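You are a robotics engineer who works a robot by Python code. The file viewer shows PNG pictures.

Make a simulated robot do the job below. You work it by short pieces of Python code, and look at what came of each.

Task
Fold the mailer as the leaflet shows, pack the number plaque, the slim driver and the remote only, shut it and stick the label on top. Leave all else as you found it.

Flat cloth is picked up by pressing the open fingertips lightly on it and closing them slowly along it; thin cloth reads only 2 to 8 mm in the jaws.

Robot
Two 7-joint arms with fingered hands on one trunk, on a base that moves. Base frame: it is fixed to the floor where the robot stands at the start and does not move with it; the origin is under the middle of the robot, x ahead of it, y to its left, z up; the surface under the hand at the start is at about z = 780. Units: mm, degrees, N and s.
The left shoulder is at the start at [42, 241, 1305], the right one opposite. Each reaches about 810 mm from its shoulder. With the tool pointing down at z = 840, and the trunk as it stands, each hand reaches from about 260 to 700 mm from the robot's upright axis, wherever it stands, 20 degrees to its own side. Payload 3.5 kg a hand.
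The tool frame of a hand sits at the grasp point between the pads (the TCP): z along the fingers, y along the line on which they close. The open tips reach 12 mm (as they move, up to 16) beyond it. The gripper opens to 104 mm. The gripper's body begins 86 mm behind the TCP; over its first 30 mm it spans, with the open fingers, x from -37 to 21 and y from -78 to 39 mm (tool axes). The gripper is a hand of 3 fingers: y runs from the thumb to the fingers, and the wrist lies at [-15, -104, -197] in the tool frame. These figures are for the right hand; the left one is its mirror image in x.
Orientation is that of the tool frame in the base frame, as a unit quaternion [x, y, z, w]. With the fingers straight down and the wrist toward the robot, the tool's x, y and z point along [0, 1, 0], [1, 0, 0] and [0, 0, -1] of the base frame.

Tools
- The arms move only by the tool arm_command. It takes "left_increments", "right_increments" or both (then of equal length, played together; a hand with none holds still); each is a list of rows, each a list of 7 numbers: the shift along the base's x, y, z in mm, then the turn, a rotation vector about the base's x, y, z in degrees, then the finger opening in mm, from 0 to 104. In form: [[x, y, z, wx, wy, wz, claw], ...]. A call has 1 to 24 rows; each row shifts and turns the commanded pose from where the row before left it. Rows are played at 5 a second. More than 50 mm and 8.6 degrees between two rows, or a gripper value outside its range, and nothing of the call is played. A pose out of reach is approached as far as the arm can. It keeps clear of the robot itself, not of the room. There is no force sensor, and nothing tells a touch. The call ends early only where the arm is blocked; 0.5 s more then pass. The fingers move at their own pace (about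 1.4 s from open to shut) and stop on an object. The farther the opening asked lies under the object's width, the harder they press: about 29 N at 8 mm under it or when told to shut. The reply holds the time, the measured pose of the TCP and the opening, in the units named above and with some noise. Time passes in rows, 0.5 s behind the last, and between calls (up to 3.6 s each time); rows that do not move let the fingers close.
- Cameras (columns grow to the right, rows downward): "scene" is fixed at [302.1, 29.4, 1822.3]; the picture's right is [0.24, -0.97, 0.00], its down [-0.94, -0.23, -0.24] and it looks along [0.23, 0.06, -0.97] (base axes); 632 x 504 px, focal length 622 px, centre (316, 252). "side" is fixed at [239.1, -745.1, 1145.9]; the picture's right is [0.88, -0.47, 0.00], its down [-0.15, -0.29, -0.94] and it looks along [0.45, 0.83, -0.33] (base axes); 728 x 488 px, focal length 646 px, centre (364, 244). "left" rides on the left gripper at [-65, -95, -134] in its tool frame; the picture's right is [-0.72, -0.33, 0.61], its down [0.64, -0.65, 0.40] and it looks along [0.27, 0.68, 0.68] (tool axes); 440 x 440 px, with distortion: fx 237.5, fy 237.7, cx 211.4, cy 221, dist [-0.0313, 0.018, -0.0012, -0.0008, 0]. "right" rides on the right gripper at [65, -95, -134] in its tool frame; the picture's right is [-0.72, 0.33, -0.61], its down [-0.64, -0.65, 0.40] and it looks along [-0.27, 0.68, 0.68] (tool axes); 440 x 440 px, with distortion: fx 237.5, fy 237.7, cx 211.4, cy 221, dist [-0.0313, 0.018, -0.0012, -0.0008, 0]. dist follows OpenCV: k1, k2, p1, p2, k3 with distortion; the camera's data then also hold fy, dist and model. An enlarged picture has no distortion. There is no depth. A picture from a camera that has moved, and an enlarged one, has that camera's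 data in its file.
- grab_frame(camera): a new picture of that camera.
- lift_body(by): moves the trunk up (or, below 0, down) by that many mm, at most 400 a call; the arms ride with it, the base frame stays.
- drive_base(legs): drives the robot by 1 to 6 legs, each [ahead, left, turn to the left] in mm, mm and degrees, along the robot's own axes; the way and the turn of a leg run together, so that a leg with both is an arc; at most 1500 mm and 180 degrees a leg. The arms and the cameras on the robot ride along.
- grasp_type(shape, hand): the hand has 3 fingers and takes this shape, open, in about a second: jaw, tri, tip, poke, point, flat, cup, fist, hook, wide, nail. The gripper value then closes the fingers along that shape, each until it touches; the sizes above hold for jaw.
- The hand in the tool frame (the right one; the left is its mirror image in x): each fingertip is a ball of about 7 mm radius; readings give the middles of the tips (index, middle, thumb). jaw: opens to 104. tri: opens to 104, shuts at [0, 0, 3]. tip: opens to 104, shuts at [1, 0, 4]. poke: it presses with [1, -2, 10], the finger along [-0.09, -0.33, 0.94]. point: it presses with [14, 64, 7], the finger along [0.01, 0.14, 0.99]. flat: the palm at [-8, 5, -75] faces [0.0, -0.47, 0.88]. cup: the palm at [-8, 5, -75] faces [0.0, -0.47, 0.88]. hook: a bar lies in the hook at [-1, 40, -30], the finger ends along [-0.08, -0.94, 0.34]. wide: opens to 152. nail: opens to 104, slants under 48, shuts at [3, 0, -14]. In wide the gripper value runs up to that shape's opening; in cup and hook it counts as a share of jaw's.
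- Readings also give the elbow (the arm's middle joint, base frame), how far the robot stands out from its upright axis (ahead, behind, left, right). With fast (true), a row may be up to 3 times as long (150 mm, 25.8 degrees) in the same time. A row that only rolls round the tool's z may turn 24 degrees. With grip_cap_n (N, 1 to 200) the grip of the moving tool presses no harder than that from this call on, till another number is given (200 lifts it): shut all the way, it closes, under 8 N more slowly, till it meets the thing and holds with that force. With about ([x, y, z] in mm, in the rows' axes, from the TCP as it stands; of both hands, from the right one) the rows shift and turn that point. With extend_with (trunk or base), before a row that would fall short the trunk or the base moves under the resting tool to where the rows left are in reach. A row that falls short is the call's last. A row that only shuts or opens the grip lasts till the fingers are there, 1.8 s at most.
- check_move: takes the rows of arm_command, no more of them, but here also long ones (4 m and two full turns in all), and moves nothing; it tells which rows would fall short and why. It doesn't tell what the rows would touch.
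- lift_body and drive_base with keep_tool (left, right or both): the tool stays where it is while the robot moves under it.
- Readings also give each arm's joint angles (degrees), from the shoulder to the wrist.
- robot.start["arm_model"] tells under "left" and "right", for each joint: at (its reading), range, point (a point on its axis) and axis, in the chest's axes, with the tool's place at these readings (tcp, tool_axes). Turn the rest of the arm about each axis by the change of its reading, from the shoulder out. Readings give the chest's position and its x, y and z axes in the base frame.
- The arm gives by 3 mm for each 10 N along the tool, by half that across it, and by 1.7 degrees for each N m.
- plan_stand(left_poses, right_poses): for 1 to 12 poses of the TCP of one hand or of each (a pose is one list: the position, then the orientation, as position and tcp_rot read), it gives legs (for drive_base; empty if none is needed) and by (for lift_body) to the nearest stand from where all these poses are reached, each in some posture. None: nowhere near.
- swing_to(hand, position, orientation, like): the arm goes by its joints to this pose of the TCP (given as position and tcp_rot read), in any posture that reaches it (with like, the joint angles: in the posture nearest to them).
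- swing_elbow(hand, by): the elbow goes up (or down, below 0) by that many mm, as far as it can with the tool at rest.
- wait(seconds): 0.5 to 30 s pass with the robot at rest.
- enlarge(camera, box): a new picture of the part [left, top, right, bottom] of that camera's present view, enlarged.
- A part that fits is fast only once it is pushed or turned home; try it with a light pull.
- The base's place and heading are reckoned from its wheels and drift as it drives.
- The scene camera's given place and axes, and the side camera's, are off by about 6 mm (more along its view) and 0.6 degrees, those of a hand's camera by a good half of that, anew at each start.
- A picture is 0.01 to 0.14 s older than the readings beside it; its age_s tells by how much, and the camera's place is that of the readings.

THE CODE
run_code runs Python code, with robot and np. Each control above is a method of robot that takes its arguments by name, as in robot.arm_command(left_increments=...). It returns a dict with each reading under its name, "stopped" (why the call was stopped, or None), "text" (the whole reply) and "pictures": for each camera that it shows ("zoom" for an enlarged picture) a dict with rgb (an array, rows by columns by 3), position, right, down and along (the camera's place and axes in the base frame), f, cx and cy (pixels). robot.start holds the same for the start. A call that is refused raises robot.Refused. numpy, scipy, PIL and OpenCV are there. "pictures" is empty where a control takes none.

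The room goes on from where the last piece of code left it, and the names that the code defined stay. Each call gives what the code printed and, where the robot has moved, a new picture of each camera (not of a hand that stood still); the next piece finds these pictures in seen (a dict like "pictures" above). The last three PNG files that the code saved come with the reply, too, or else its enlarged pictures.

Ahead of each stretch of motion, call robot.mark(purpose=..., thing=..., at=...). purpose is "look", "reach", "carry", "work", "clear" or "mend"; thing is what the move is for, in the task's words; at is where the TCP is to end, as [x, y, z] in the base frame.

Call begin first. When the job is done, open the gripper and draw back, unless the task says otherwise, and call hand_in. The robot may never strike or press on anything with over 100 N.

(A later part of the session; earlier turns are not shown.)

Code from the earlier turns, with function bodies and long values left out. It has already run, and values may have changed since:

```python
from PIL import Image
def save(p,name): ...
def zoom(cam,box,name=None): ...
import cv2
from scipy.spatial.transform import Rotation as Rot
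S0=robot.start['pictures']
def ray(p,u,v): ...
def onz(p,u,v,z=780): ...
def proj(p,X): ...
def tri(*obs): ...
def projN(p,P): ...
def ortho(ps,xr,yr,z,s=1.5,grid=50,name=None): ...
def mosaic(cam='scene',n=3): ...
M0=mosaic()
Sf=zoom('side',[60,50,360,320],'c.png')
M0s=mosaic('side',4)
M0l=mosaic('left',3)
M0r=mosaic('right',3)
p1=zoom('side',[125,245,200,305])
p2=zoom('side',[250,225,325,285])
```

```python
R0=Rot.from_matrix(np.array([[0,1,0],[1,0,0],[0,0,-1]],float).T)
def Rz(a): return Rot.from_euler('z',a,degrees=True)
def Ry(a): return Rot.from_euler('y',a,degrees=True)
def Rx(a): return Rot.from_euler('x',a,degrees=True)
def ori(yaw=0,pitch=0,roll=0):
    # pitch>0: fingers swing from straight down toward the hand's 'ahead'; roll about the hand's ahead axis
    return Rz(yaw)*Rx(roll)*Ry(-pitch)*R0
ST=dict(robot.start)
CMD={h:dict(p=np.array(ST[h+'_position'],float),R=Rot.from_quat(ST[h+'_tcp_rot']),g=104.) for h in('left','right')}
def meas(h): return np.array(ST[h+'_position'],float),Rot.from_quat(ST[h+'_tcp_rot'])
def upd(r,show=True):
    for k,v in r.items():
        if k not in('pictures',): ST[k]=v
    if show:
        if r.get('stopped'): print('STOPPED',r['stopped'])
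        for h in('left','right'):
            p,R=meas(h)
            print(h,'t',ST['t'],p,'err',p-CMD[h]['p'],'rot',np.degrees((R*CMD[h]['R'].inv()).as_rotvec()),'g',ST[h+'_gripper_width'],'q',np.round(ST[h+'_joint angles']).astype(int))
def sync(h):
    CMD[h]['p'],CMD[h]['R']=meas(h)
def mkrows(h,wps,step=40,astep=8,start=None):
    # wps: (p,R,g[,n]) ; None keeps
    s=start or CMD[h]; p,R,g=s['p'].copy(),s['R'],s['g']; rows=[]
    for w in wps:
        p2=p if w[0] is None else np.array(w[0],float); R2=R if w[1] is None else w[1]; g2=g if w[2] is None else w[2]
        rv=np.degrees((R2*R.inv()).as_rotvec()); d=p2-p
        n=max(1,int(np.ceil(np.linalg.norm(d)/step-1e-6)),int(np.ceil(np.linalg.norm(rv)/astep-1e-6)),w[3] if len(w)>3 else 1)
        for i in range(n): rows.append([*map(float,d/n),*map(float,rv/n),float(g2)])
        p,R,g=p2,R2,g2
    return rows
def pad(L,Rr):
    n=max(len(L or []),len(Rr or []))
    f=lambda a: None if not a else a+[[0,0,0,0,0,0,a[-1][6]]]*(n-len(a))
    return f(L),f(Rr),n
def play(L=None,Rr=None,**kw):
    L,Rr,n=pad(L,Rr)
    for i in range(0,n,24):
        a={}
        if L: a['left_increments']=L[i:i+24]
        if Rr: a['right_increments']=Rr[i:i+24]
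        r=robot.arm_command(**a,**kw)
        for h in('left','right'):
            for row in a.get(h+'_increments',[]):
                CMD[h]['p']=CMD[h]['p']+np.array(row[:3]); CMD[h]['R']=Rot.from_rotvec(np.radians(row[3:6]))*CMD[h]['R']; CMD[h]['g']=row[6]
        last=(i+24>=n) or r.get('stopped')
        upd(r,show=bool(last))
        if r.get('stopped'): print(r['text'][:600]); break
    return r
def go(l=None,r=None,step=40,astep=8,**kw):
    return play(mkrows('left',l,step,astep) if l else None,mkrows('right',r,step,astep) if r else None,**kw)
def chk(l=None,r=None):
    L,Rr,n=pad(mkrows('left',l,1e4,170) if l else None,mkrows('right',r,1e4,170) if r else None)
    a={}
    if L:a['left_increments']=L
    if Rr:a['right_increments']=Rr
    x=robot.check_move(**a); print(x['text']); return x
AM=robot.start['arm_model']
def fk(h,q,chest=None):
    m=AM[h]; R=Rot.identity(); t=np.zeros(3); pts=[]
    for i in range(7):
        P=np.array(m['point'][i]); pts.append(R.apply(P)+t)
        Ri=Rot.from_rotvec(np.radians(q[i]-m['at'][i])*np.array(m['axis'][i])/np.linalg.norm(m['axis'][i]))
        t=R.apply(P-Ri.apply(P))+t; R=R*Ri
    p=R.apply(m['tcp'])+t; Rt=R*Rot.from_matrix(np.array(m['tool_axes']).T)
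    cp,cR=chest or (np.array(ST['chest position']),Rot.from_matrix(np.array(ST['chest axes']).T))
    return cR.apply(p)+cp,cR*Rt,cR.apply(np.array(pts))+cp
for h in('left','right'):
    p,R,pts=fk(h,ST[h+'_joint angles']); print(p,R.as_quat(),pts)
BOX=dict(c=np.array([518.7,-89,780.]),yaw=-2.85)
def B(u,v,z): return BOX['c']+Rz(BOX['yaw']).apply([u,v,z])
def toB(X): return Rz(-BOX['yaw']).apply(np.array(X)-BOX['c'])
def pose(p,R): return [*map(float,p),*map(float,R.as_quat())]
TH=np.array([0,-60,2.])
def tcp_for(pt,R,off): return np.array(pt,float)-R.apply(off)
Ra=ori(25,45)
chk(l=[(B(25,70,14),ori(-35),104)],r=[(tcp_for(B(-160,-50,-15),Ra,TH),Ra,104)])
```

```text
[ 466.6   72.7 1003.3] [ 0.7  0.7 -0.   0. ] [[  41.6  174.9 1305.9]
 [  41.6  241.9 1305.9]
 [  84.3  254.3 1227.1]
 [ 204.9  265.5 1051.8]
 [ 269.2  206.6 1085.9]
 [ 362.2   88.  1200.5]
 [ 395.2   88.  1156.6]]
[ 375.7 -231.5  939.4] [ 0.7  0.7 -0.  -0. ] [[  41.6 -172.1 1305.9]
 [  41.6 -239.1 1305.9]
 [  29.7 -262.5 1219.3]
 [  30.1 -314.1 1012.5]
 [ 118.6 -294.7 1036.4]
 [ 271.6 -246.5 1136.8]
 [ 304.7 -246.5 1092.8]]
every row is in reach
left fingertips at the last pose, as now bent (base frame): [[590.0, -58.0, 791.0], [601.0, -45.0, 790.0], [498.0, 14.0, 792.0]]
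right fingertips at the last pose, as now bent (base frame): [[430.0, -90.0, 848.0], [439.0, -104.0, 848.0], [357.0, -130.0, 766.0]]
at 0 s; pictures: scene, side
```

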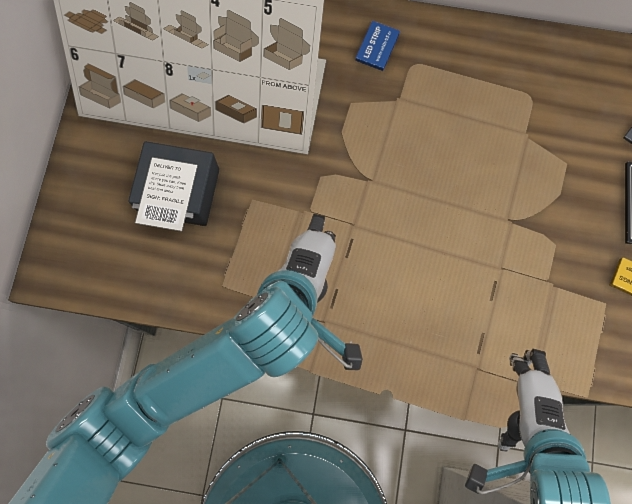

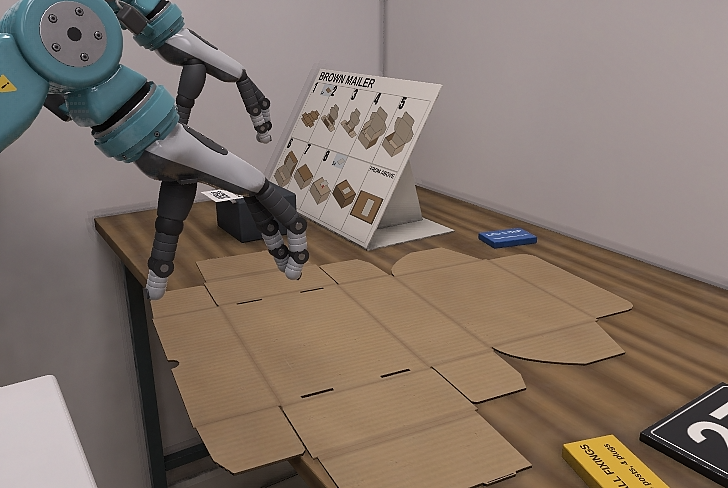

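```python
print(tri((S0['scene'],441,467),(S0['side'],55,376)))
print(tri((S0['scene'],441,467),(S0['right'],44,408)))
# capsule model of the right hand in its tool frame (left: mirror x)
def hand_caps(h,g=104,shape='jaw'):
    s=1 if h=='right' else -1
    yt=7.5+g/2
    k=g/104
    caps=[]
    for xt,xm in((6,12),(-11,-12)):
        tip=[xt,yt-.5,3.5]; dip=[xt,yt+6+2*k,-17]; pip=[(xt+xm)/2,30+32*k,-46]; mcp=[xm,22,-92]
        caps+=[(tip,dip,7.5),(dip,pip,9),(pip,mcp,10)]
    tip=[0,-yt,2]; ip=[0,-yt-4+9*k,-24]; mp=[0,-32-18*k,-66]; cm=[0,-42,-112]
    caps+=[(tip,ip,8),(ip,mp,11),(mp,cm,15)]
    caps+=[([-6,18,-100],[-10,-55,-140],25),([-15,-72,-165],[-15,-104,-197],44),([-15,-104,-197],[-15,-138,-230],46)]
    caps+=[([65,-95,-134],[69,-105,-144],22),([65,-105,-148],[15,-85,-172],9)]
    return [(np.array(a,float)*[s,1,1],np.array(b,float)*[s,1,1],r) for a,b,r in caps]
def hand_pts(h,p,R,g=104):
    out=[]
    for i,(a,b,r) in enumerate(hand_caps(h,g)):
        for t in np.linspace(0,1,5): out.append([*(p+R.apply(a+(b-a)*t)),r,i])
    return np.array(out)
def draw_hand(pic,h,p,R,g,img=None):
    img=np.ascontiguousarray(pic['rgb']).astype(np.uint8).copy() if img is None else img
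    for x,y,z,r,i in hand_pts(h,p,R,g):
        u,v,d=projN(pic,np.array([x,y,z]))
        if d>20: cv2.circle(img,(int(u),int(v)),int(r*pic['f']/d),(0,255,0),1)
    return img
Image.fromarray(draw_hand(Sf,'right',*meas('right'),104)).save('a.png')
Zs=zoom('scene',[420,330,632,504])
Image.fromarray(draw_hand(Zs,'right',*meas('right'),104)).save('b.png')
zoom('right',[0,300,260,440],'c.png');
```

```text
(array([ 247.8, -172.6,  847. ]), [12.4, 12.4])
(array([ 184.3, -537.9, -915.9]), [0.2, 0.2])
at 0 s; pictures: a.png, b.png, c.png
```

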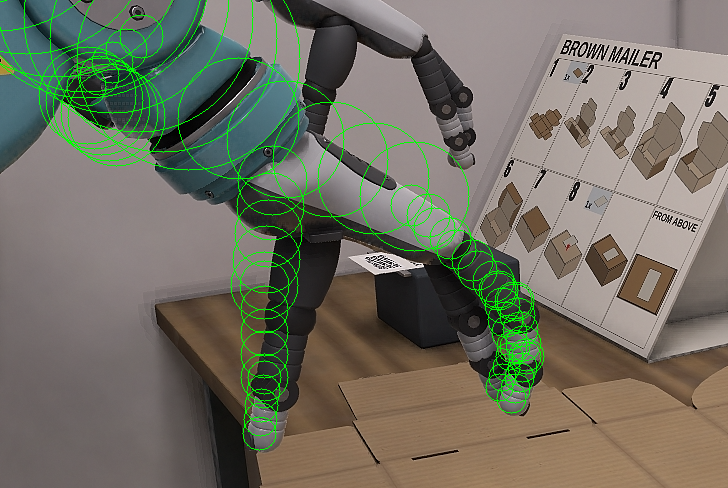

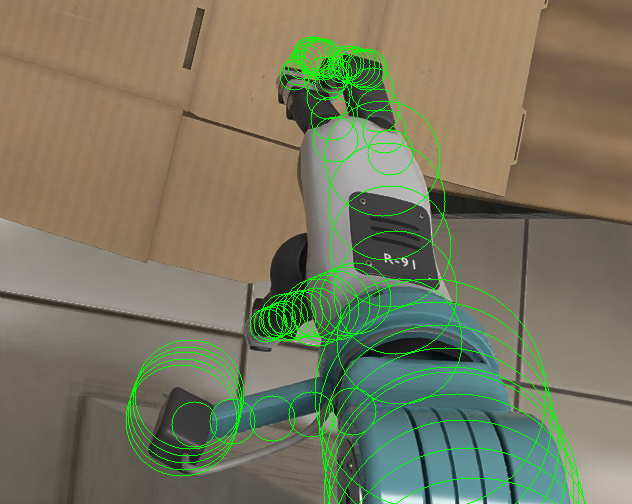

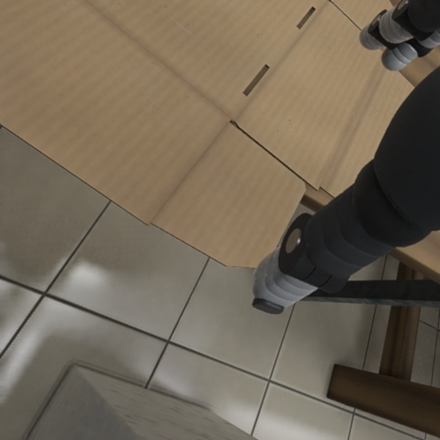

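```python
Zs=zoom('scene',[380,400,560,504],'a.png')
Zr=zoom('right',[0,340,220,440],'b.png')
for z in(0,100,200,300,400): print(z,onz(S0['scene'],441,467,z),onz(S0['right'],44,408,z),onz(S0['right'],44,408,z))
zoom('side',[0,330,220,488],'c.png');
```

```text
0 [ 223.9 -348.1    0. ] [ 228.3 -367.5    0. ] [ 228.3 -367.5    0. ]
100 [ 228.2 -327.4  100. ] [ 233.1 -348.9  100. ] [ 233.1 -348.9  100. ]
200 [ 232.5 -306.7  200. ] [ 237.9 -330.3  200. ] [ 237.9 -330.3  200. ]
300 [ 236.7 -286.   300. ] [ 242.7 -311.7  300. ] [ 242.7 -311.7  300. ]
400 [ 241.  -265.2  400. ] [ 247.6 -293.1  400. ] [ 247.6 -293.1  400. ]
at 0 s; pictures: a.png, b.png, c.png
```

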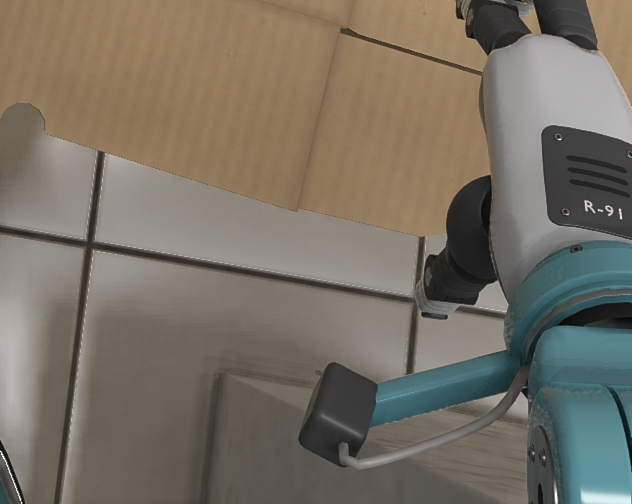

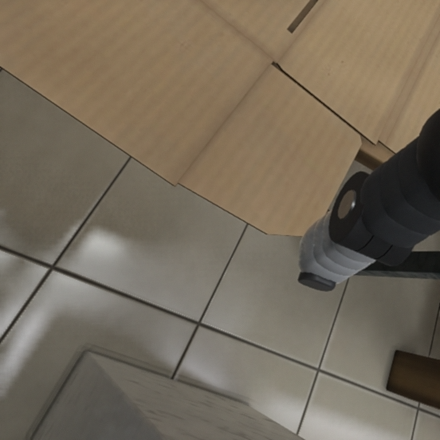

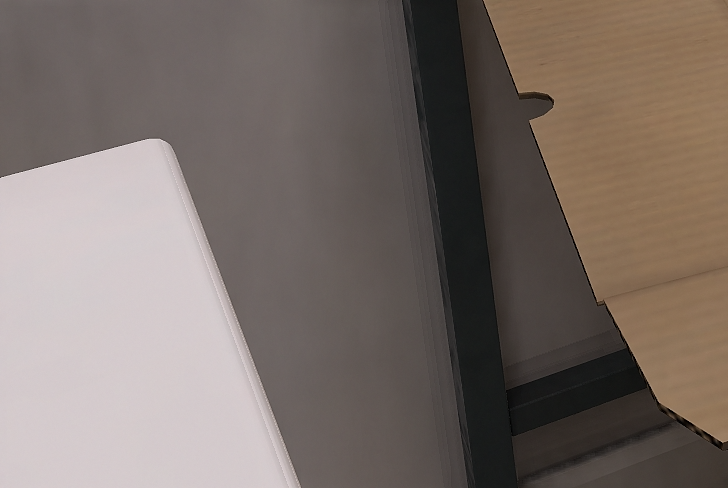

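```python
def ik(h,p,R,q0,chest=None,it=60,bias=0.0):
    q=np.array(q0,float); rng=np.array(AM[h]['range'])
    for k in range(it):
        p0,R_0,_=fk(h,q,chest); e=np.r_[p-p0,(R*R_0.inv()).as_rotvec()*200]
        if np.linalg.norm(e)<0.3: break
        J=np.zeros((6,7))
        for i in range(7):
            dq=q.copy();dq[i]+=0.1;p1,R1,_=fk(h,dq,chest);J[:,i]=np.r_[p1-p0,(R1*R_0.inv()).as_rotvec()*200]/0.1
        d=J.T@np.linalg.solve(J@J.T+0.05*np.eye(6),e); d*=min(1,8/np.abs(d).max())
        q=np.clip(q+d,rng[:,0]+2,rng[:,1]-2)
    return q,np.linalg.norm(e)
def cab_dist(P):
    L=Rz(-4.4).apply(np.atleast_2d(P)-[238,-336,942]); return np.linalg.norm(np.maximum(L,0),axis=1)
def arm_clear(h,q,chest=None):
    _,_,pts=fk(h,q,chest); e=pts[3]; w=pts[5]; s=pts[1]
    P=np.vstack([np.linspace(s,e,6),np.linspace(e,w,8)]); return float(cab_dist(P).min()-55),e
def simarm(h,wps,chest=None,q0=None):
    q=np.array(ST[h+'_joint angles'] if q0 is None else q0,float); p,R=CMD[h]['p'],CMD[h]['R']
    for w in wps:
        p=p if w[0] is None else np.array(w[0],float); R=R if w[1] is None else w[1]
        q,e=ik(h,p,R,q,chest); c,el=arm_clear(h,q,chest); print(h,p,'res %.1f'%e,np.round(q).astype(int),'elbow',el,'cab %.0f'%c)
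    return q
def thumb(h,g): return np.array([0,-(7.5+g/2),2.])
def oriB(yaw=0,pitch=0,roll=0): return ori(yaw+BOX['yaw'],pitch,roll)
def front_pose(a,pitch,g=60,v=75,rho=70,yaw=-25):
    R=oriB(yaw,pitch); rel=np.radians(max(0,pitch-(a-90)*-1+0)) 
    d=11+max(0,(87-rho)*np.tan(np.radians(max(0,90-pitch-a))))
    ar=np.radians(a); e=np.array([-np.cos(ar),np.sin(ar)]); n=np.array([-np.sin(ar),-np.cos(ar)])
    t=np.array([-88,3])+rho*e+d*n
    return (tcp_for(B(t[0],v,t[1]),R,thumb('left',g)),R,g)
RP=(B(28,-70,14),oriB(35),104)
simarm('right',[(B(28,-70,80),oriB(35),104),RP])
Ra=oriB(-25,45)
LW=[(tcp_for(B(-205,85,40),Ra,thumb('left',60)),Ra,60),(tcp_for(B(-198,85,-22),Ra,thumb('left',60)),Ra,60)]
arc=[front_pose(a,p) for a,p in((0,45),(15,42),(30,36),(45,29),(60,21),(75,13),(90,5),(103,0),(115,0))]
simarm('left',LW+arc)
chk(l=LW+arc,r=[(B(28,-70,80),oriB(35),104),RP])
def hands_gap(l,r):
    A=hand_pts('left',*l[:3]);Bq=hand_pts('right',*r[:3])
    D=np.linalg.norm(A[:,None,:3]-Bq[None,:,:3],axis=2)-A[:,None,3]-Bq[None,:,3]; i,j=np.unravel_index(D.argmin(),D.shape); return round(D.min()),int(A[i,4]),int(Bq[j,4])
print([hands_gap(w,RP) for w in LW+arc])
```

```text
right [ 543.2 -160.3  860. ] res 0.0 [ 29  13 -20  77  31 -62 -18] elbow [ 191.5 -297.1 1049. ] cab 60
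right [ 543.2 -160.3  794. ] res 0.0 [ 29  10 -21  63  33 -49 -25] elbow [ 194.1 -283.1 1047.8] cab 60
left [340.4  -5.6 847.9] res 0.2 [  -8   18  -51   96 -101  -26  109] elbow [   1.1  315.4 1014.8] cab 393
left [347.4  -6.  785.9] res 0.0 [   1   16  -61   77 -113  -35  129] elbow [  42.5  302.8 1009.1] cab 392
left [386.8 -18.  782.9] res 0.1 [   7   13  -60   70 -112  -34  132] elbow [  72.   283.3 1007.3] cab 377
left [384.8 -18.5 806.4] res 0.1 [   1   13  -52   81 -103  -24  116] elbow [  45.   285.5 1006.1] cab 375
left [390.5 -19.9 825.6] res 0.2 [ -3  10 -44  90 -65 -17  71] elbow [  26.9  272.5 1004.9] cab 369
left [402.  -21.6 841.2] res 0.0 [  8  16 -55  96 -37 -33  56] elbow [  78.8  300.1 1011. ] cab 361
left [418.1 -23.4 852.1] res 0.3 [ 17  16 -59  98 -19 -44  48] elbow [ 124.2  302.6 1020.8] cab 355
left [437.2 -25.1 858. ] res 0.0 [ 25  14 -61  96  -5 -53  42] elbow [ 164.4  292.3 1033.6] cab 354
left [456.4 -26.5 858.3] res 0.0 [ 32  11 -61  89   7 -59  37] elbow [ 198.7  274.7 1049. ] cab 356
left [472.7 -27.5 855.7] res 0.0 [ 37   8 -60  82  13 -61  33] elbow [ 220.   258.8 1061.7] cab 360
left [487.3 -28.2 853.1] res 0.0 [ 39   7 -60  78  15 -59  32] elbow [ 227.3  252.  1066.8] cab 364
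every row is in reach
left fingertips at the last pose, as now bent (base frame): [[535.0, -60.0, 850.0], [544.0, -46.0, 849.0], [434.0, 0.0, 851.0]]
right fingertips at the last pose, as now bent (base frame): [[589.0, -124.0, 791.0], [599.0, -138.0, 790.0], [493.0, -191.0, 792.0]]
[(127, 1, 12), (148, 2, 12), (125, 2, 12), (113, 2, 12), (99, 2, 12), (88, 2, 12), (81, 2, 12), (81, 2, 12), (85, 2, 12), (73, 2, 2), (66, 2, 2)]
at 0 s; pictures: scene, side
```

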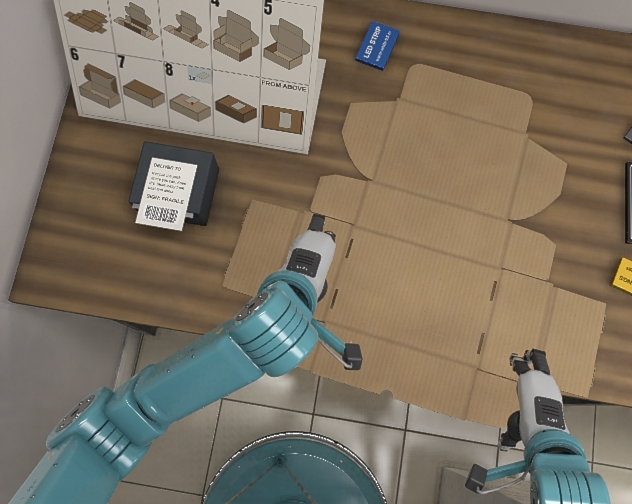

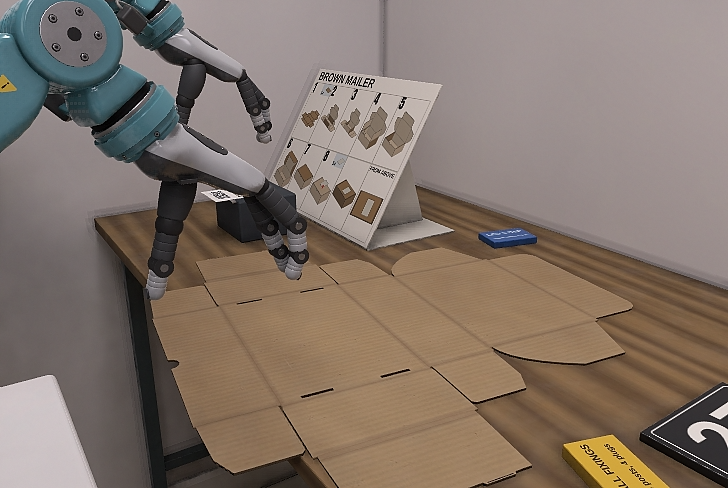

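```python
def mark(p,t,at): robot.mark(purpose=p,thing=t,at=[float(x) for x in at])
Ra=oriB(-25,38)
LW=[(tcp_for(B(-200,85,60),Ra,thumb('left',60)),Ra,60),(tcp_for(B(-196,85,-20),Ra,thumb('left',60)),Ra,60)]
mark('reach','mailer: base panel and front wall',LW[-1][0])
go(l=LW,r=[(B(28,-70,70),oriB(35),104,7),(B(28,-70,22),None,104,3)])
print(ST['right_elbow'],ST['left_elbow'],ST['chest position'],ST['left_fingertips'],ST['right_fingertips'])
```

```text
left t 2.5 [350.   -7.9 783.9] err [-2.2 -0.3 -0.8] rot [-0.  -0.1  0.2] g 60.2 q [ -1  16 -56  83 -96 -27 110]
right t 2.5 [ 542.  -159.5  802.2] err [-1.2  0.8  0.2] rot [-0.1  0.1 -0. ] g 103.5 q [ 29  12 -24  65  33 -50 -22]
[193.2, -292.5, 1048.9] [33.2, 300.9, 1008.5] [21.4, 1.5, 1307.3] [[-6.8, 36.8, 4.0], [10.9, 36.5, 2.9], [-0.4, -38.3, 3.0]] [[6.1, 57.2, 2.9], [-11.1, 59.0, 4.2], [0.3, -58.8, 1.9]]
at 2 s; pictures: scene, right, left, side
```

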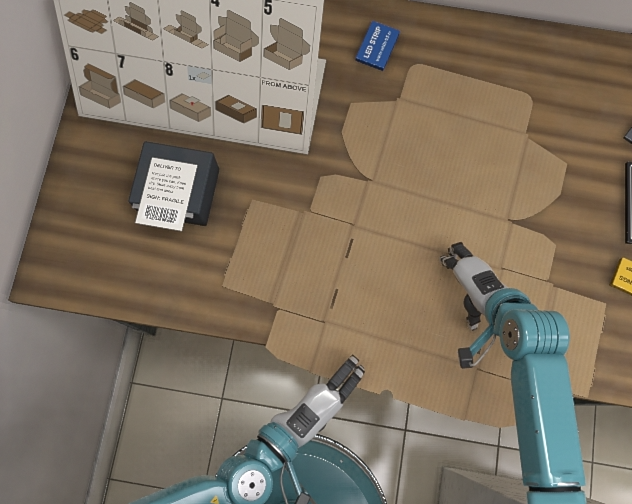

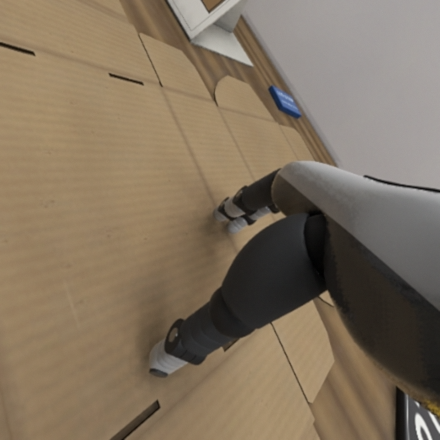

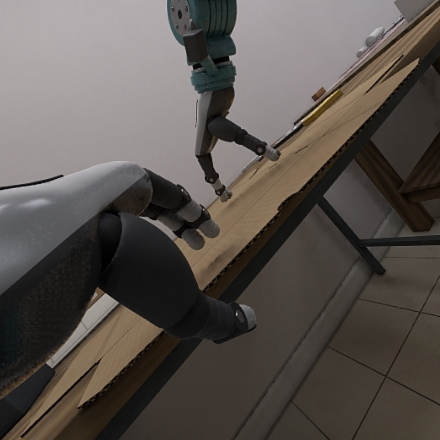

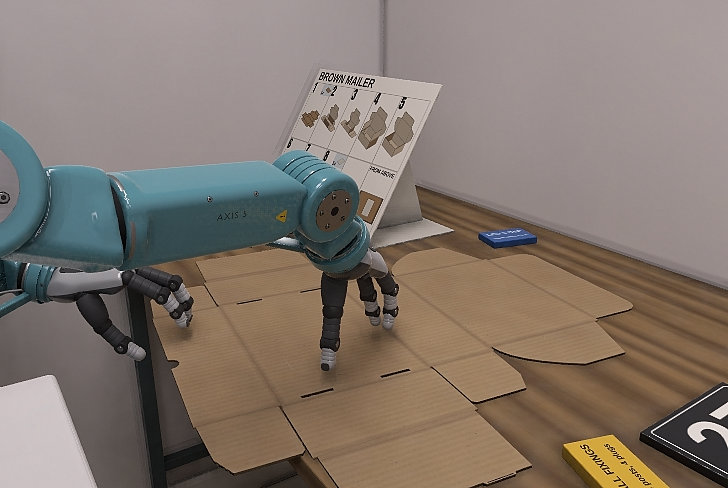

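```python
def tips(h):
    p,R=meas(h); return [p+R.apply(t) for t in ST[h+'_fingertips']]
def show_pts(pic,pts,r=7,img=None,col=(0,255,0)):
    img=np.ascontiguousarray(pic['rgb']).astype(np.uint8).copy() if img is None else img
    for X in pts:
        u,v,d=projN(pic,np.array(X,float)); 
        if d>10: cv2.circle(img,(int(round(u)),int(round(v))),max(2,int(r*pic['f']/d)),col,1)
    return img
T1=tips('left')+tips('right')
Za=zoom('side',[300,285,420,380]); Zb=zoom('side',[105,280,225,375])
Image.fromarray(np.vstack([show_pts(Za,T1),show_pts(Zb,T1)])).save('a.png')
Zc=zoom('scene',[405,235,515,340]); Zd=zoom('scene',[290,335,400,425])
Image.fromarray(np.vstack([show_pts(Zc,T1),show_pts(Zd,T1)])).save('b.png')
Ze=zoom('left',[270,30,400,160]); Zf=zoom('left',[180,120,300,240])
Image.fromarray(np.hstack([Ze['rgb'],show_pts(Zf,T1)]).astype(np.uint8)).save('c.png')
print(T1, ST['robot x, y, heading'])
```

```text
[array([374.7, -28.5, 803.4]), array([382.1, -12.4, 804.1]), array([324.8,   4.9, 757.9]), array([ 587.2, -123.9,  799.2]), array([ 597.9, -137.6,  797.9]), array([ 492. , -190.5,  800.4])] [1.2, -3.0, -0.1]
at 2 s; pictures: a.png, b.png, c.png
```

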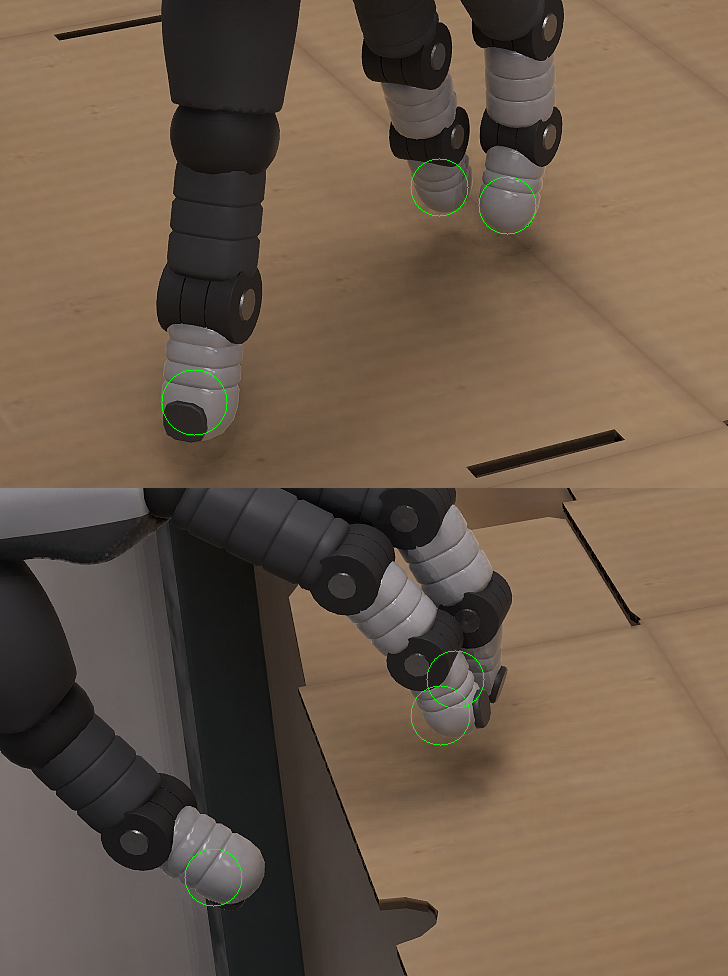

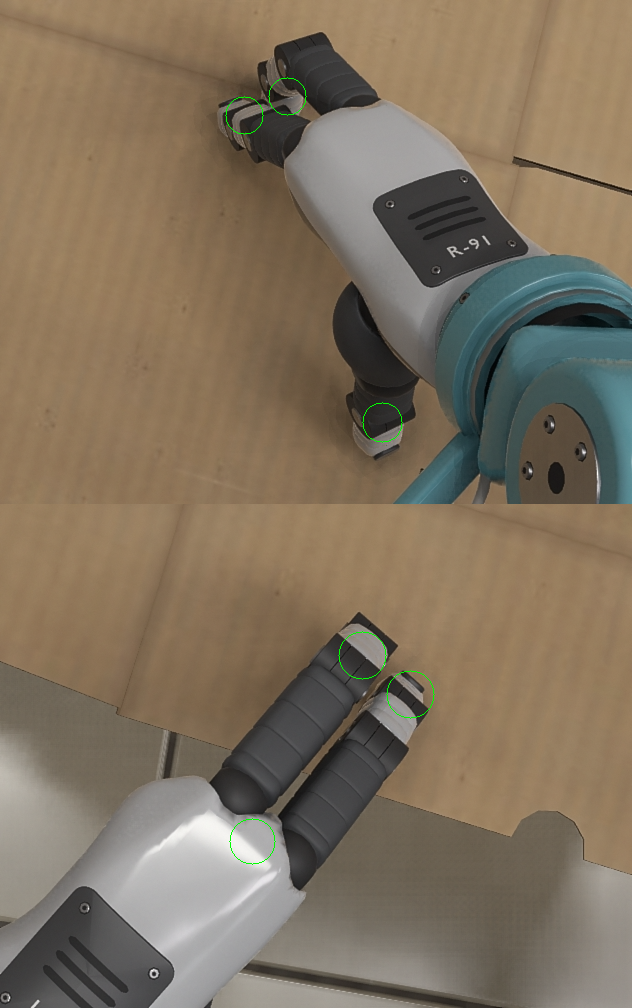

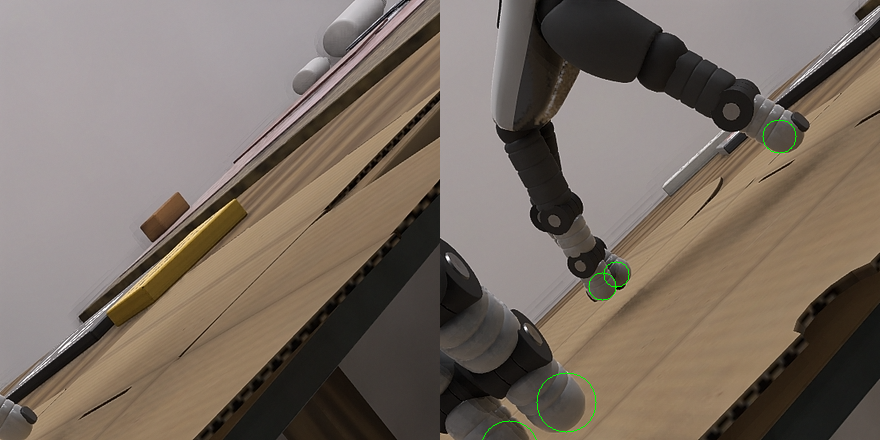

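```python
arc=[front_pose(a,p,v=85,rho=72) for a,p in((0,38),(15,36),(30,32),(45,26),(60,19),(75,12),(90,5),(103,0),(115,0))]
p0=arc[0][0].copy(); p0[2]=CMD['left']['p'][2]
mark('work','mailer: hold the base, fold the front wall up',arc[-1][0])
go(l=[(p0,Ra,60,3)],r=[(B(28,-70,10.5),None,104,3)])
print(ST['right_fingertips'],tips('right'))
```

```text
left t 3.5 [387.5  -8.7 785.5] err [-0.7  0.7  0.8] rot [-0.1  0.   0.1] g 60.5 q [  3  14 -54  79 -94 -24 111]
right t 3.5 [ 544.3 -159.4  793.3] err [1.1 0.9 2.8] rot [ 0.2 -0.6  0.1] g 103.2 q [ 29  12 -24  63  34 -48 -23]
[[6.1, 57.2, 2.9], [-11.2, 59.0, 3.9], [0.3, -58.8, 1.9]] [array([ 589.5, -123.7,  791. ]), array([ 600.2, -137.4,  790.1]), array([ 494.4, -190.5,  790.8])]
at 3 s; pictures: scene, right, left, side
```

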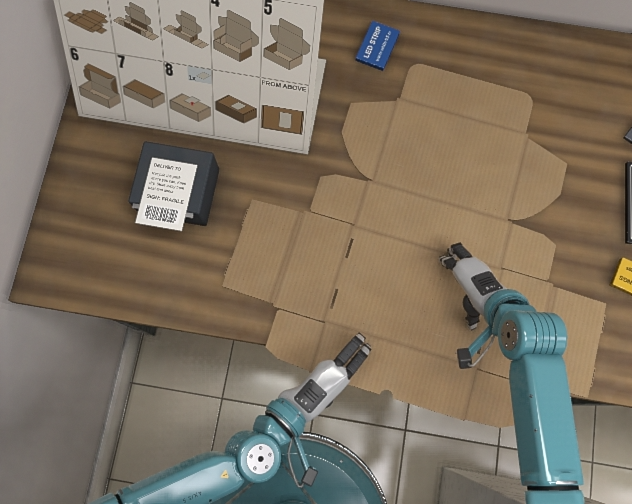

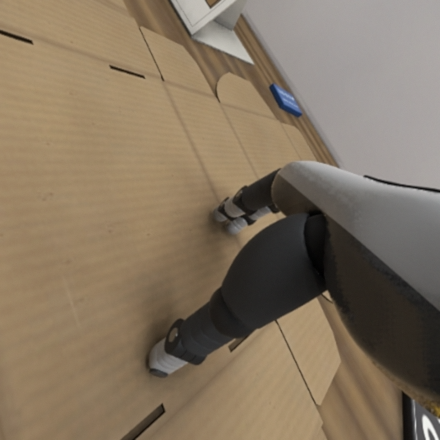

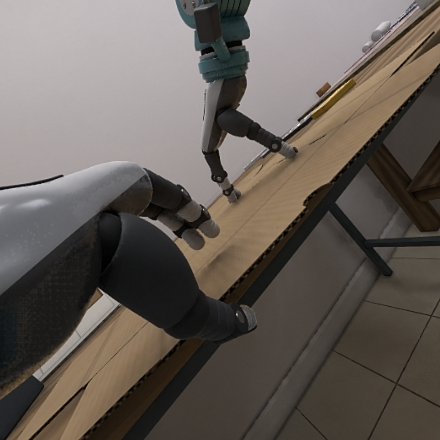

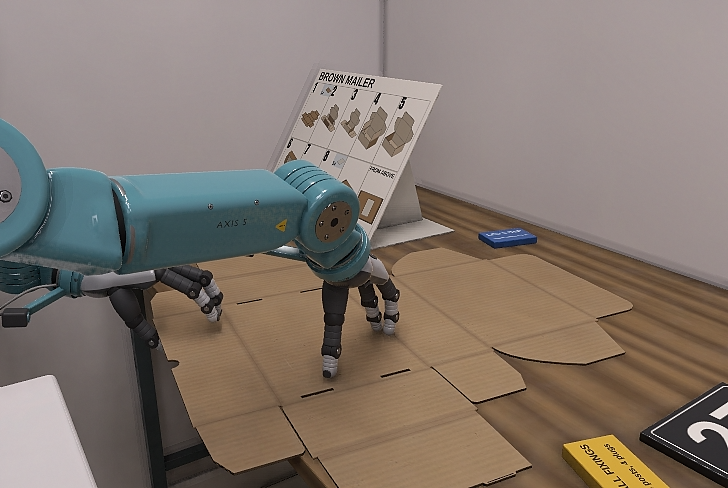

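```python
go(l=[w+(1,) for w in arc[1:5]])
```

```text
left t 4.8 [413.6 -13.3 851.2] err [-4.2  0.3 -1.3] rot [-0.1  0.1 -0.1] g 61.5 q [ 19  19 -62 100 -16 -47  49]
right t 4.8 [ 546.3 -159.1  796.7] err [3.1 1.2 6.2] rot [-0.  -0.3 -0.3] g 103.9 q [ 30  12 -24  63  33 -49 -22]
at 5 s; pictures: scene, right, left, side
```

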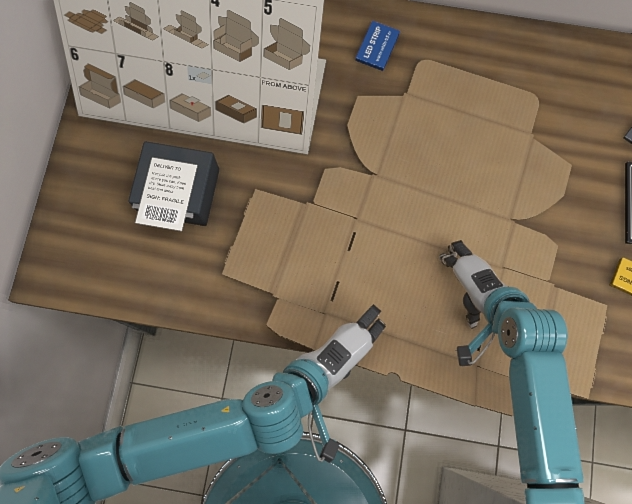

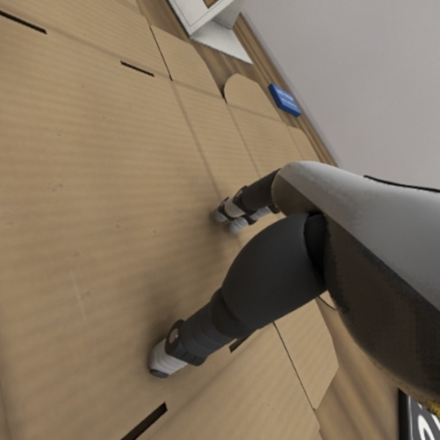

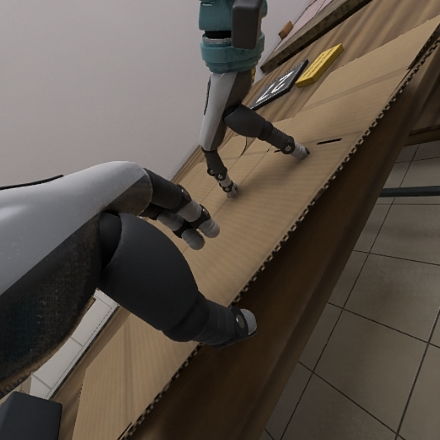

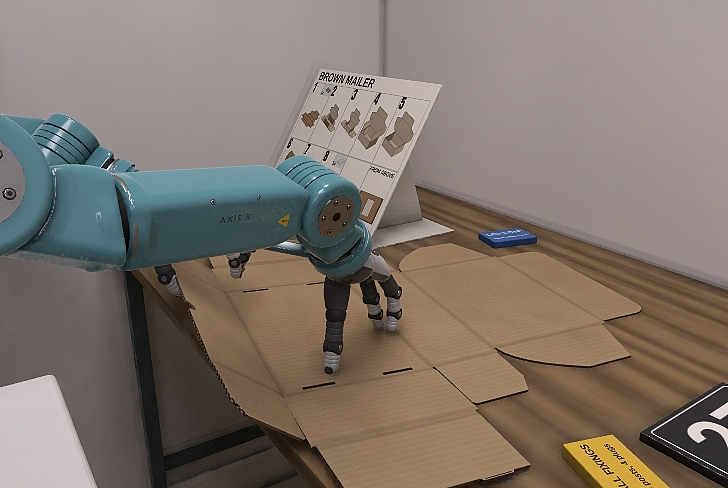

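```python
def o2b(c,r):
    X=np.array([1000-r/1.4-518.05,550-c/1.4+87.7,0]); return Rz(3.05).apply(X)[:2]
for n,ps in dict(base=[(716,542),(1083,561),(1069,808),(703,788)],side=[(1209,569),(1209,575),(1217,576),(1337,586),(1326,811),(458,539),(446,765),(589,536),(589,541)],tabs=[(1340,612),(1338,656),(1333,741),(1331,785),(451,565),(450,610)],ear=[(1193,565),(1197,560),(1200,472),(1166,454),(1088,445),(1088,441),(724,421),(642,425),(606,440),(602,528)],lid=[(1077,438),(1089,204),(734,420),(747,184)],flap=[(1100,434),(1130,420),(1165,390),(1191,345),(1195,258),(1089,213),(629,311),(634,227)],tuck=[(1082,203),(1086,125),(1078,103),(1057,91),(753,184),(790,75)],front=[(1063,929),(697,909),(880,905)],slot=[(1074,596),(1072,646),(1067,725),(1065,774),(719,577),(717,627),(712,705),(710,755)]).items():
    print(n,[o2b(*p) for p in ps])
```

```text
base [array([ 88. , 131.1]), array([  88.4, -131.4]), array([ -88.4, -130.8]), array([-88. , 131.1])]
side [array([  87.4, -221.5]), array([  83.2, -221.8]), array([  82.7, -227.5]), array([  80.2, -313.5]), array([ -80.7, -314.2]), array([ 80.3, 315.3]), array([-81.4, 315.2]), array([ 87.4, 222. ]), array([ 83.8, 221.8])]
tabs [array([  61.7, -316.6]), array([  30.3, -316.9]), array([ -30.5, -316.5]), array([ -62. , -316.8]), array([ 61.5, 319.3]), array([ 29.3, 318.3])]
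ear [array([  89.7, -210. ]), array([  93.4, -212.6]), array([ 156.3, -211.4]), array([ 167.8, -186.5]), array([ 171.3, -130.5]), array([ 174.1, -130.4]), array([174.6, 130. ]), array([168.6, 188.4]), array([156.5, 213.5]), array([ 93.6, 213. ])]
lid [array([ 175.9, -122.4]), array([ 343.2, -122.1]), array([175.7, 122.9]), array([344.5, 122.6])]
flap [array([ 179.6, -138.7]), array([ 190.7, -159.5]), array([ 213.4, -183.3]), array([ 246.5, -200.2]), array([ 308.7, -199.7]), array([ 336.8, -122.4]), array([249.4, 202. ]), array([309.5, 201.6])]
tuck [array([ 343.7, -117. ]), array([ 399.5, -116.9]), array([ 414.8, -110.4]), array([422.6, -94.9]), array([344.7, 118.4]), array([423.9,  96.1])]
front [array([-174.9, -131.1]), array([-174.5,  130.7]), array([-164.7,    0.4])]
slot [array([  63. , -126.3]), array([  27.3, -126.7]), array([ -29.2, -126.2]), array([ -64.3, -126.6]), array([ 63.1, 127.7]), array([ 27.4, 127.2]), array([-28.5, 127.8]), array([-64.2, 127.3])]
at 5 s; pictures: none, as the robot has not moved
```

```python
from scipy.optimize import least_squares
# panels in flat coordinates (u,v), top surface z=0.  name:(parent, hinge point, hinge axis, outline)
def mir(P): return [(u,-v) for u,v in P]
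earB=[(90,131),(90,210),(93.5,212.7),(156.4,212.5),(168.2,187.5),(171.3,131)]
earF=[(-u,v) for u,v in earB]
flap=[(176,122.5),(179.6,139),(190.7,160),(213.4,184),(248,201),(309,200.7),(337,122.5)]
side=[(-87.4,131),(-87.4,222),(87.4,222),(87.4,131)]
strip=[(-83.5,222),(-83,228.5),(83,228.5),(83.5,222)]
inner=[(-83,228.5),(-80.6,314.5),(-62,314.5),(-61,318),(-31,318),(-30,314.5),(30,314.5),(31,318),(61,318),(62,314.5),(80.6,314.5),(83,228.5)]
PAN={'base':(None,None,None,[(-88,-131),(-88,131),(88,131),(88,-131)]),
'front':('base',(-88,0),(0,1,0),[(-88,-131),(-174.7,-131),(-174.7,-10),(-164.7,0),(-174.7,10),(-174.7,131),(-88,131)]),
'back':('base',(88,0),(0,-1,0),[(88,-131),(174.5,-131),(174.5,131),(88,131)]),
'lid':('back',(175,0),(0,-1,0),[(175.5,-122.5),(344,-122.5),(344,122.5),(175.5,122.5)]),
'tuck':('lid',(344,0),(0,-1,0),[(344,-117.5),(400,-117.5),(415,-111),(423.3,-95.5),(423.3,95.5),(415,111),(400,117.5),(344,117.5)])}
for s,sg in(('L',1),('R',-1)):
    m=(lambda P:P) if sg==1 else mir
    PAN['earF'+s]=('front',(0,131*sg),(sg,0,0),m(earF)); PAN['earB'+s]=('back',(0,131*sg),(sg,0,0),m(earB))
    PAN['flap'+s]=('lid',(0,122.5*sg),(sg,0,0),m(flap)); PAN['side'+s]=('base',(0,131*sg),(sg,0,0),m(side))
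    PAN['strip'+s]=('side'+s,(0,222*sg),(sg,0,0),m(strip)); PAN['inner'+s]=('strip'+s,(0,228.5*sg),(sg,0,0),m(inner))
MS=dict(x=518.7,y=-89,z=783.3,yaw=-2.85,rx=0,ry=0,**{k:0. for k in PAN if k!='base'})
def ptf(name,ms):
    if name=='base': return Rz(ms['yaw'])*Ry(ms['ry'])*Rx(ms['rx']),np.array([ms['x'],ms['y'],ms['z']])
    par,hp,ax,_=PAN[name]; R,t=ptf(par,ms); hp=np.array([*hp,0.]); Ri=Rot.from_rotvec(np.radians(ms[name])*np.array(ax,float))
    return R*Ri,t+R.apply(hp-Ri.apply(hp))
def PP(name,u,v,w=0,ms=None):
    R,t=ptf(name,ms or MS); return R.apply([u,v,w])+t
SLOTS=[((a*28,s*127),(a*64,s*127)) for a in(1,-1) for s in(1,-1)]
def overlay(pic,ms=None,name=None,img=None,only=None):
    ms=ms or MS; img=np.ascontiguousarray(pic['rgb']).astype(np.uint8).copy() if img is None else img
    def seg(A,Bp,col):
        P=np.linspace(A,Bp,12); u,v,d=projN(pic,P)
        X=P-np.array(pic['position']); ok=(d>0.45*np.linalg.norm(X,axis=1))
        for i in range(11):
            if ok[i] and ok[i+1]: cv2.line(img,(int(u[i]*8),int(v[i]*8)),(int(u[i+1]*8),int(v[i+1]*8)),col,1,cv2.LINE_AA,3)
    for k,(par,hp,ax,ol) in PAN.items():
        if only and k not in only: continue
        P=[PP(k,u,v,0,ms) for u,v in ol]
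        for i in range(len(P)): seg(P[i],P[(i+1)%len(P)],(0,255,0) if k=='base' else (0,200,255))
    for a,b in SLOTS: seg(PP('base',*a,0,ms),PP('base',*b,0,ms),(255,0,0))
    if name: Image.fromarray(img).save(name)
    return img
def fit(obs,free,ms=None,apply=True):
    ms=dict(ms or MS)
    def res(x):
        m=dict(ms); m.update(zip(free,x)); r=[]
        for pic,(u,v),pt in obs:
            X=PP(*pt[:3],pt[3] if len(pt)>3 else 0,m); d=np.linalg.norm(X-pic['position'])
            r+=list((proj(pic,X)-[u,v])*d/pic['f'])
        return np.r_[r,(np.array(x)-[ms[k] for k in free])*0.005]
    s=least_squares(res,[ms[k] for k in free]); ms.update(zip(free,s.x))
    print({k:round(float(ms[k]),1) for k in free},'res mm',np.linalg.norm(s.fun[:2*len(obs)].reshape(-1,2),axis=1))
    if apply: MS.update(ms)
    return ms
P1=dict(seen)
obs=[(P1['scene'],(255,190),('innerL',80.6,314.5)),(P1['scene'],(223,273),('innerL',-80.6,314.5)),(P1['scene'],(606,306),('innerR',80.6,-314.5)),(P1['scene'],(571,165),('flapR',309,-200.7)),(P1['scene'],(358,97),('flapL',309,200.7)),
(P1['side'],(631,356),('flapR',309,-200.7)),(P1['side'],(526,389),('earBR',156.4,-212.5)),(P1['side'],(530,464),('innerR',80.6,-314.5)),(P1['side'],(285,397),('base',-88,-131)),(P1['side'],(243,292),('base',-64,127)),(P1['side'],(268,289),('base',-28,127)),(P1['scene'],(397,373),('front',-164.7,0)),(P1['side'],(222,377),('front',-174.7,-131))]
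fit(obs,['x','y','z','yaw','rx','ry','front','sideR','sideL','back'])
Za=zoom('side',[130,220,660,488]); overlay(Za,name='a.png')
Zb=zoom('scene',[200,40,632,440]); overlay(Zb,name='b.png');
```

```text
{'x': 527.6, 'y': -87.8, 'z': 791.5, 'yaw': -4.5, 'rx': 2.6, 'ry': -2.4, 'front': 42.7, 'sideR': 0.9, 'sideL': -3.3, 'back': -4.5} res mm [ 3.7  3.8  7.4  3.7  5.5  3.7  4.   3.6  8.4  3.7  1.5  3.2 13.9]
at 5 s; pictures: a.png, b.png
```

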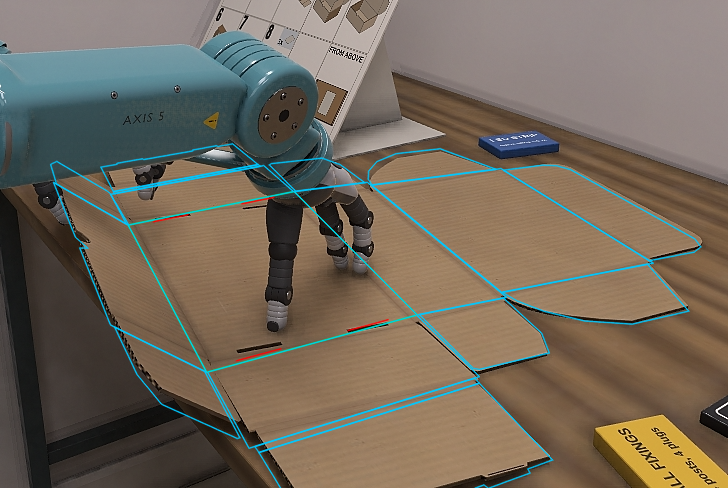

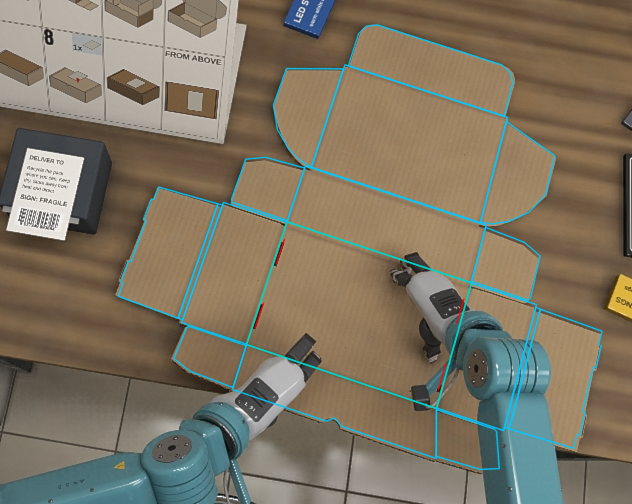

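```python
Za=zoom('side',[150,260,420,450],'a.png')
Zb=zoom('scene',[210,170,420,400],'b.png')
Zc=zoom('left',[140,200,340,400],'c.png')
```

```text
at 5 s; pictures: a.png, b.png, c.png
```

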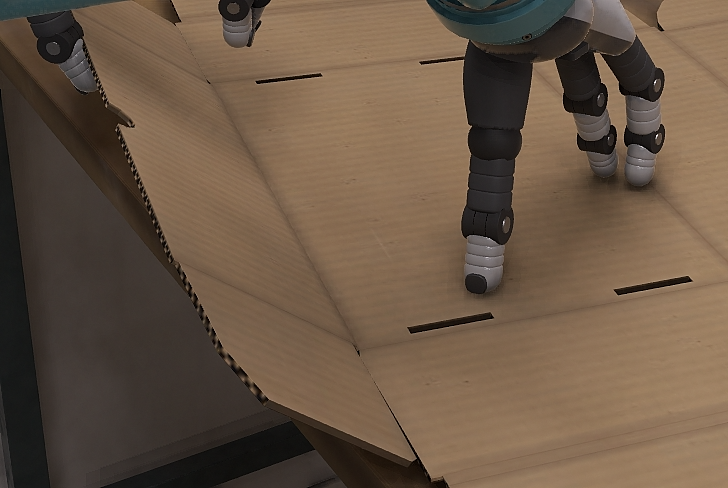

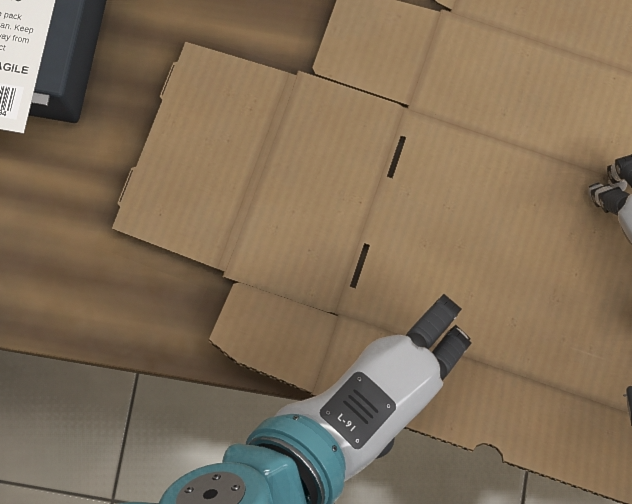

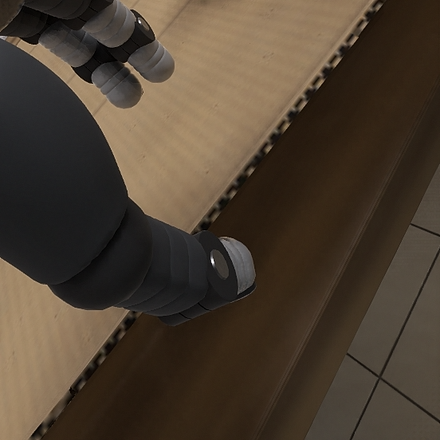

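```python
obs=[(Za,(409,330),('base',-64,-127)),(Za,(493,316),('base',-28,-127)),(Za,(615,292),('base',28,-127)),(Za,(691,278),('base',64,-127)),(Za,(256,82),('base',-64,127)),(Za,(321,75),('base',-28,127)),(Za,(420,63),('base',28,127)),(Za,(356,347),('base',-88,-131)),(Za,(175,262),('front',-174.7,-131)),(Za,(133,124),('front',-164.7,0)),
(Zb,(403,136),('base',64,127)),(Zb,(390,177),('base',28,127)),(Zb,(367,244),('base',-28,127)),(Zb,(353,287),('base',-64,127)),(Zb,(185,42),('innerL',80.6,314.5)),(Zb,(113,228),('innerL',-80.6,314.5)),(Zb,(490,444),('front',-164.7,0)),(Zb,(443,11),('back',174.5,131))]
fit(obs,['x','y','z','yaw','rx','ry','front','sideL','back'])
print([PP('base',u,v) for u,v in PAN['base'][3]],PP('innerL',0,314),PP('innerR',0,-314),PP('tuck',423,0),PP('flapL',280,200))
R,t=ptf('front',MS); print('thumb in wall frame',R.inv().apply(tips('left')[2]-t),ST['left_fingertips'],ST['right_fingertips'],tips('right'))
overlay(Za,name='a.png');
```

```text
{'x': 528.1, 'y': -87.6, 'z': 790.1, 'yaw': -4.1, 'rx': 1.4, 'ry': 2.9, 'front': 36.4, 'sideL': 0.6, 'back': -1.2} res mm [0.7 0.1 0.9 0.7 2.6 1.8 2.  1.1 2.2 2.6 2.2 1.5 2.5 1.9 0.6 1.  3.1 3.4]
[array([ 430.9, -212. ,  791.3]), array([449.9,  49.2, 797.8]), array([625.2,  36.7, 789. ]), array([ 606.3, -224.5,  782.5])] [550.9 225.4 799.8] [ 505.5 -400.8  785.1] [ 949.1 -117.5  762.1] [821.3  92.  777.2]
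thumb in wall frame [-163.    83.   -10.4] [[-6.8, 36.8, 4.0], [11.3, 38.2, 3.0], [1.4, -39.5, 2.4]] [[6.1, 57.2, 2.9], [-11.7, 60.2, 4.3], [0.3, -58.8, 1.9]] [array([ 591.7, -123.7,  794. ]), array([ 603.6, -137.3,  792.7]), array([ 496.2, -189.9,  794.6])]
at 5 s; pictures: a.png
```

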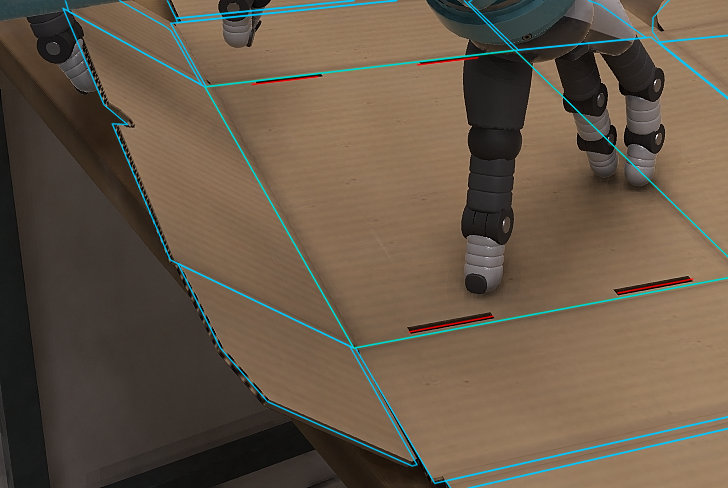

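```python
BOX['c']=np.array([527.,-87.6,780]);BOX['yaw']=-4.1
def fp(a,pitch,dz=0,rho=72,g=60):
    p,R,g=front_pose(a,pitch,g,83,rho,-24); return (p+[0,0,dz],R,g,1)
arc2=[fp(55,17,4),fp(67,13,3),fp(79,8,1),fp(91,4),fp(103,0),fp(115,0)]
print([w[0] for w in arc2],CMD['left']['p'])
go(l=arc2,r=[(CMD['right']['p']+[1,0,-3],None,104,1)])
Za=zoom('side',[150,240,420,430],'a.png')
```

```text
[array([422.1, -11.3, 849.8]), array([436.4, -12.6, 857.3]), array([452.4, -14.1, 859.6]), array([468.3, -15.4, 859.8]), array([483.7, -16.6, 857.6]), array([498.6, -17.6, 854.9])] [417.8 -13.6 852.5]
left t 6.5 [495.9 -17.4 854.8] err [-2.7  0.2 -0.1] rot [ 0.   0.4 -0.3] g 60.8 q [ 41   9 -62  77  19 -58  32]
right t 6.5 [ 547.5 -159.4  792.4] err [3.3 0.9 4.9] rot [ 0.2 -1.  -0.3] g 99.1 q [ 30  11 -24  62  34 -47 -24]
at 6 s; pictures: scene, right, left, side, a.png
```

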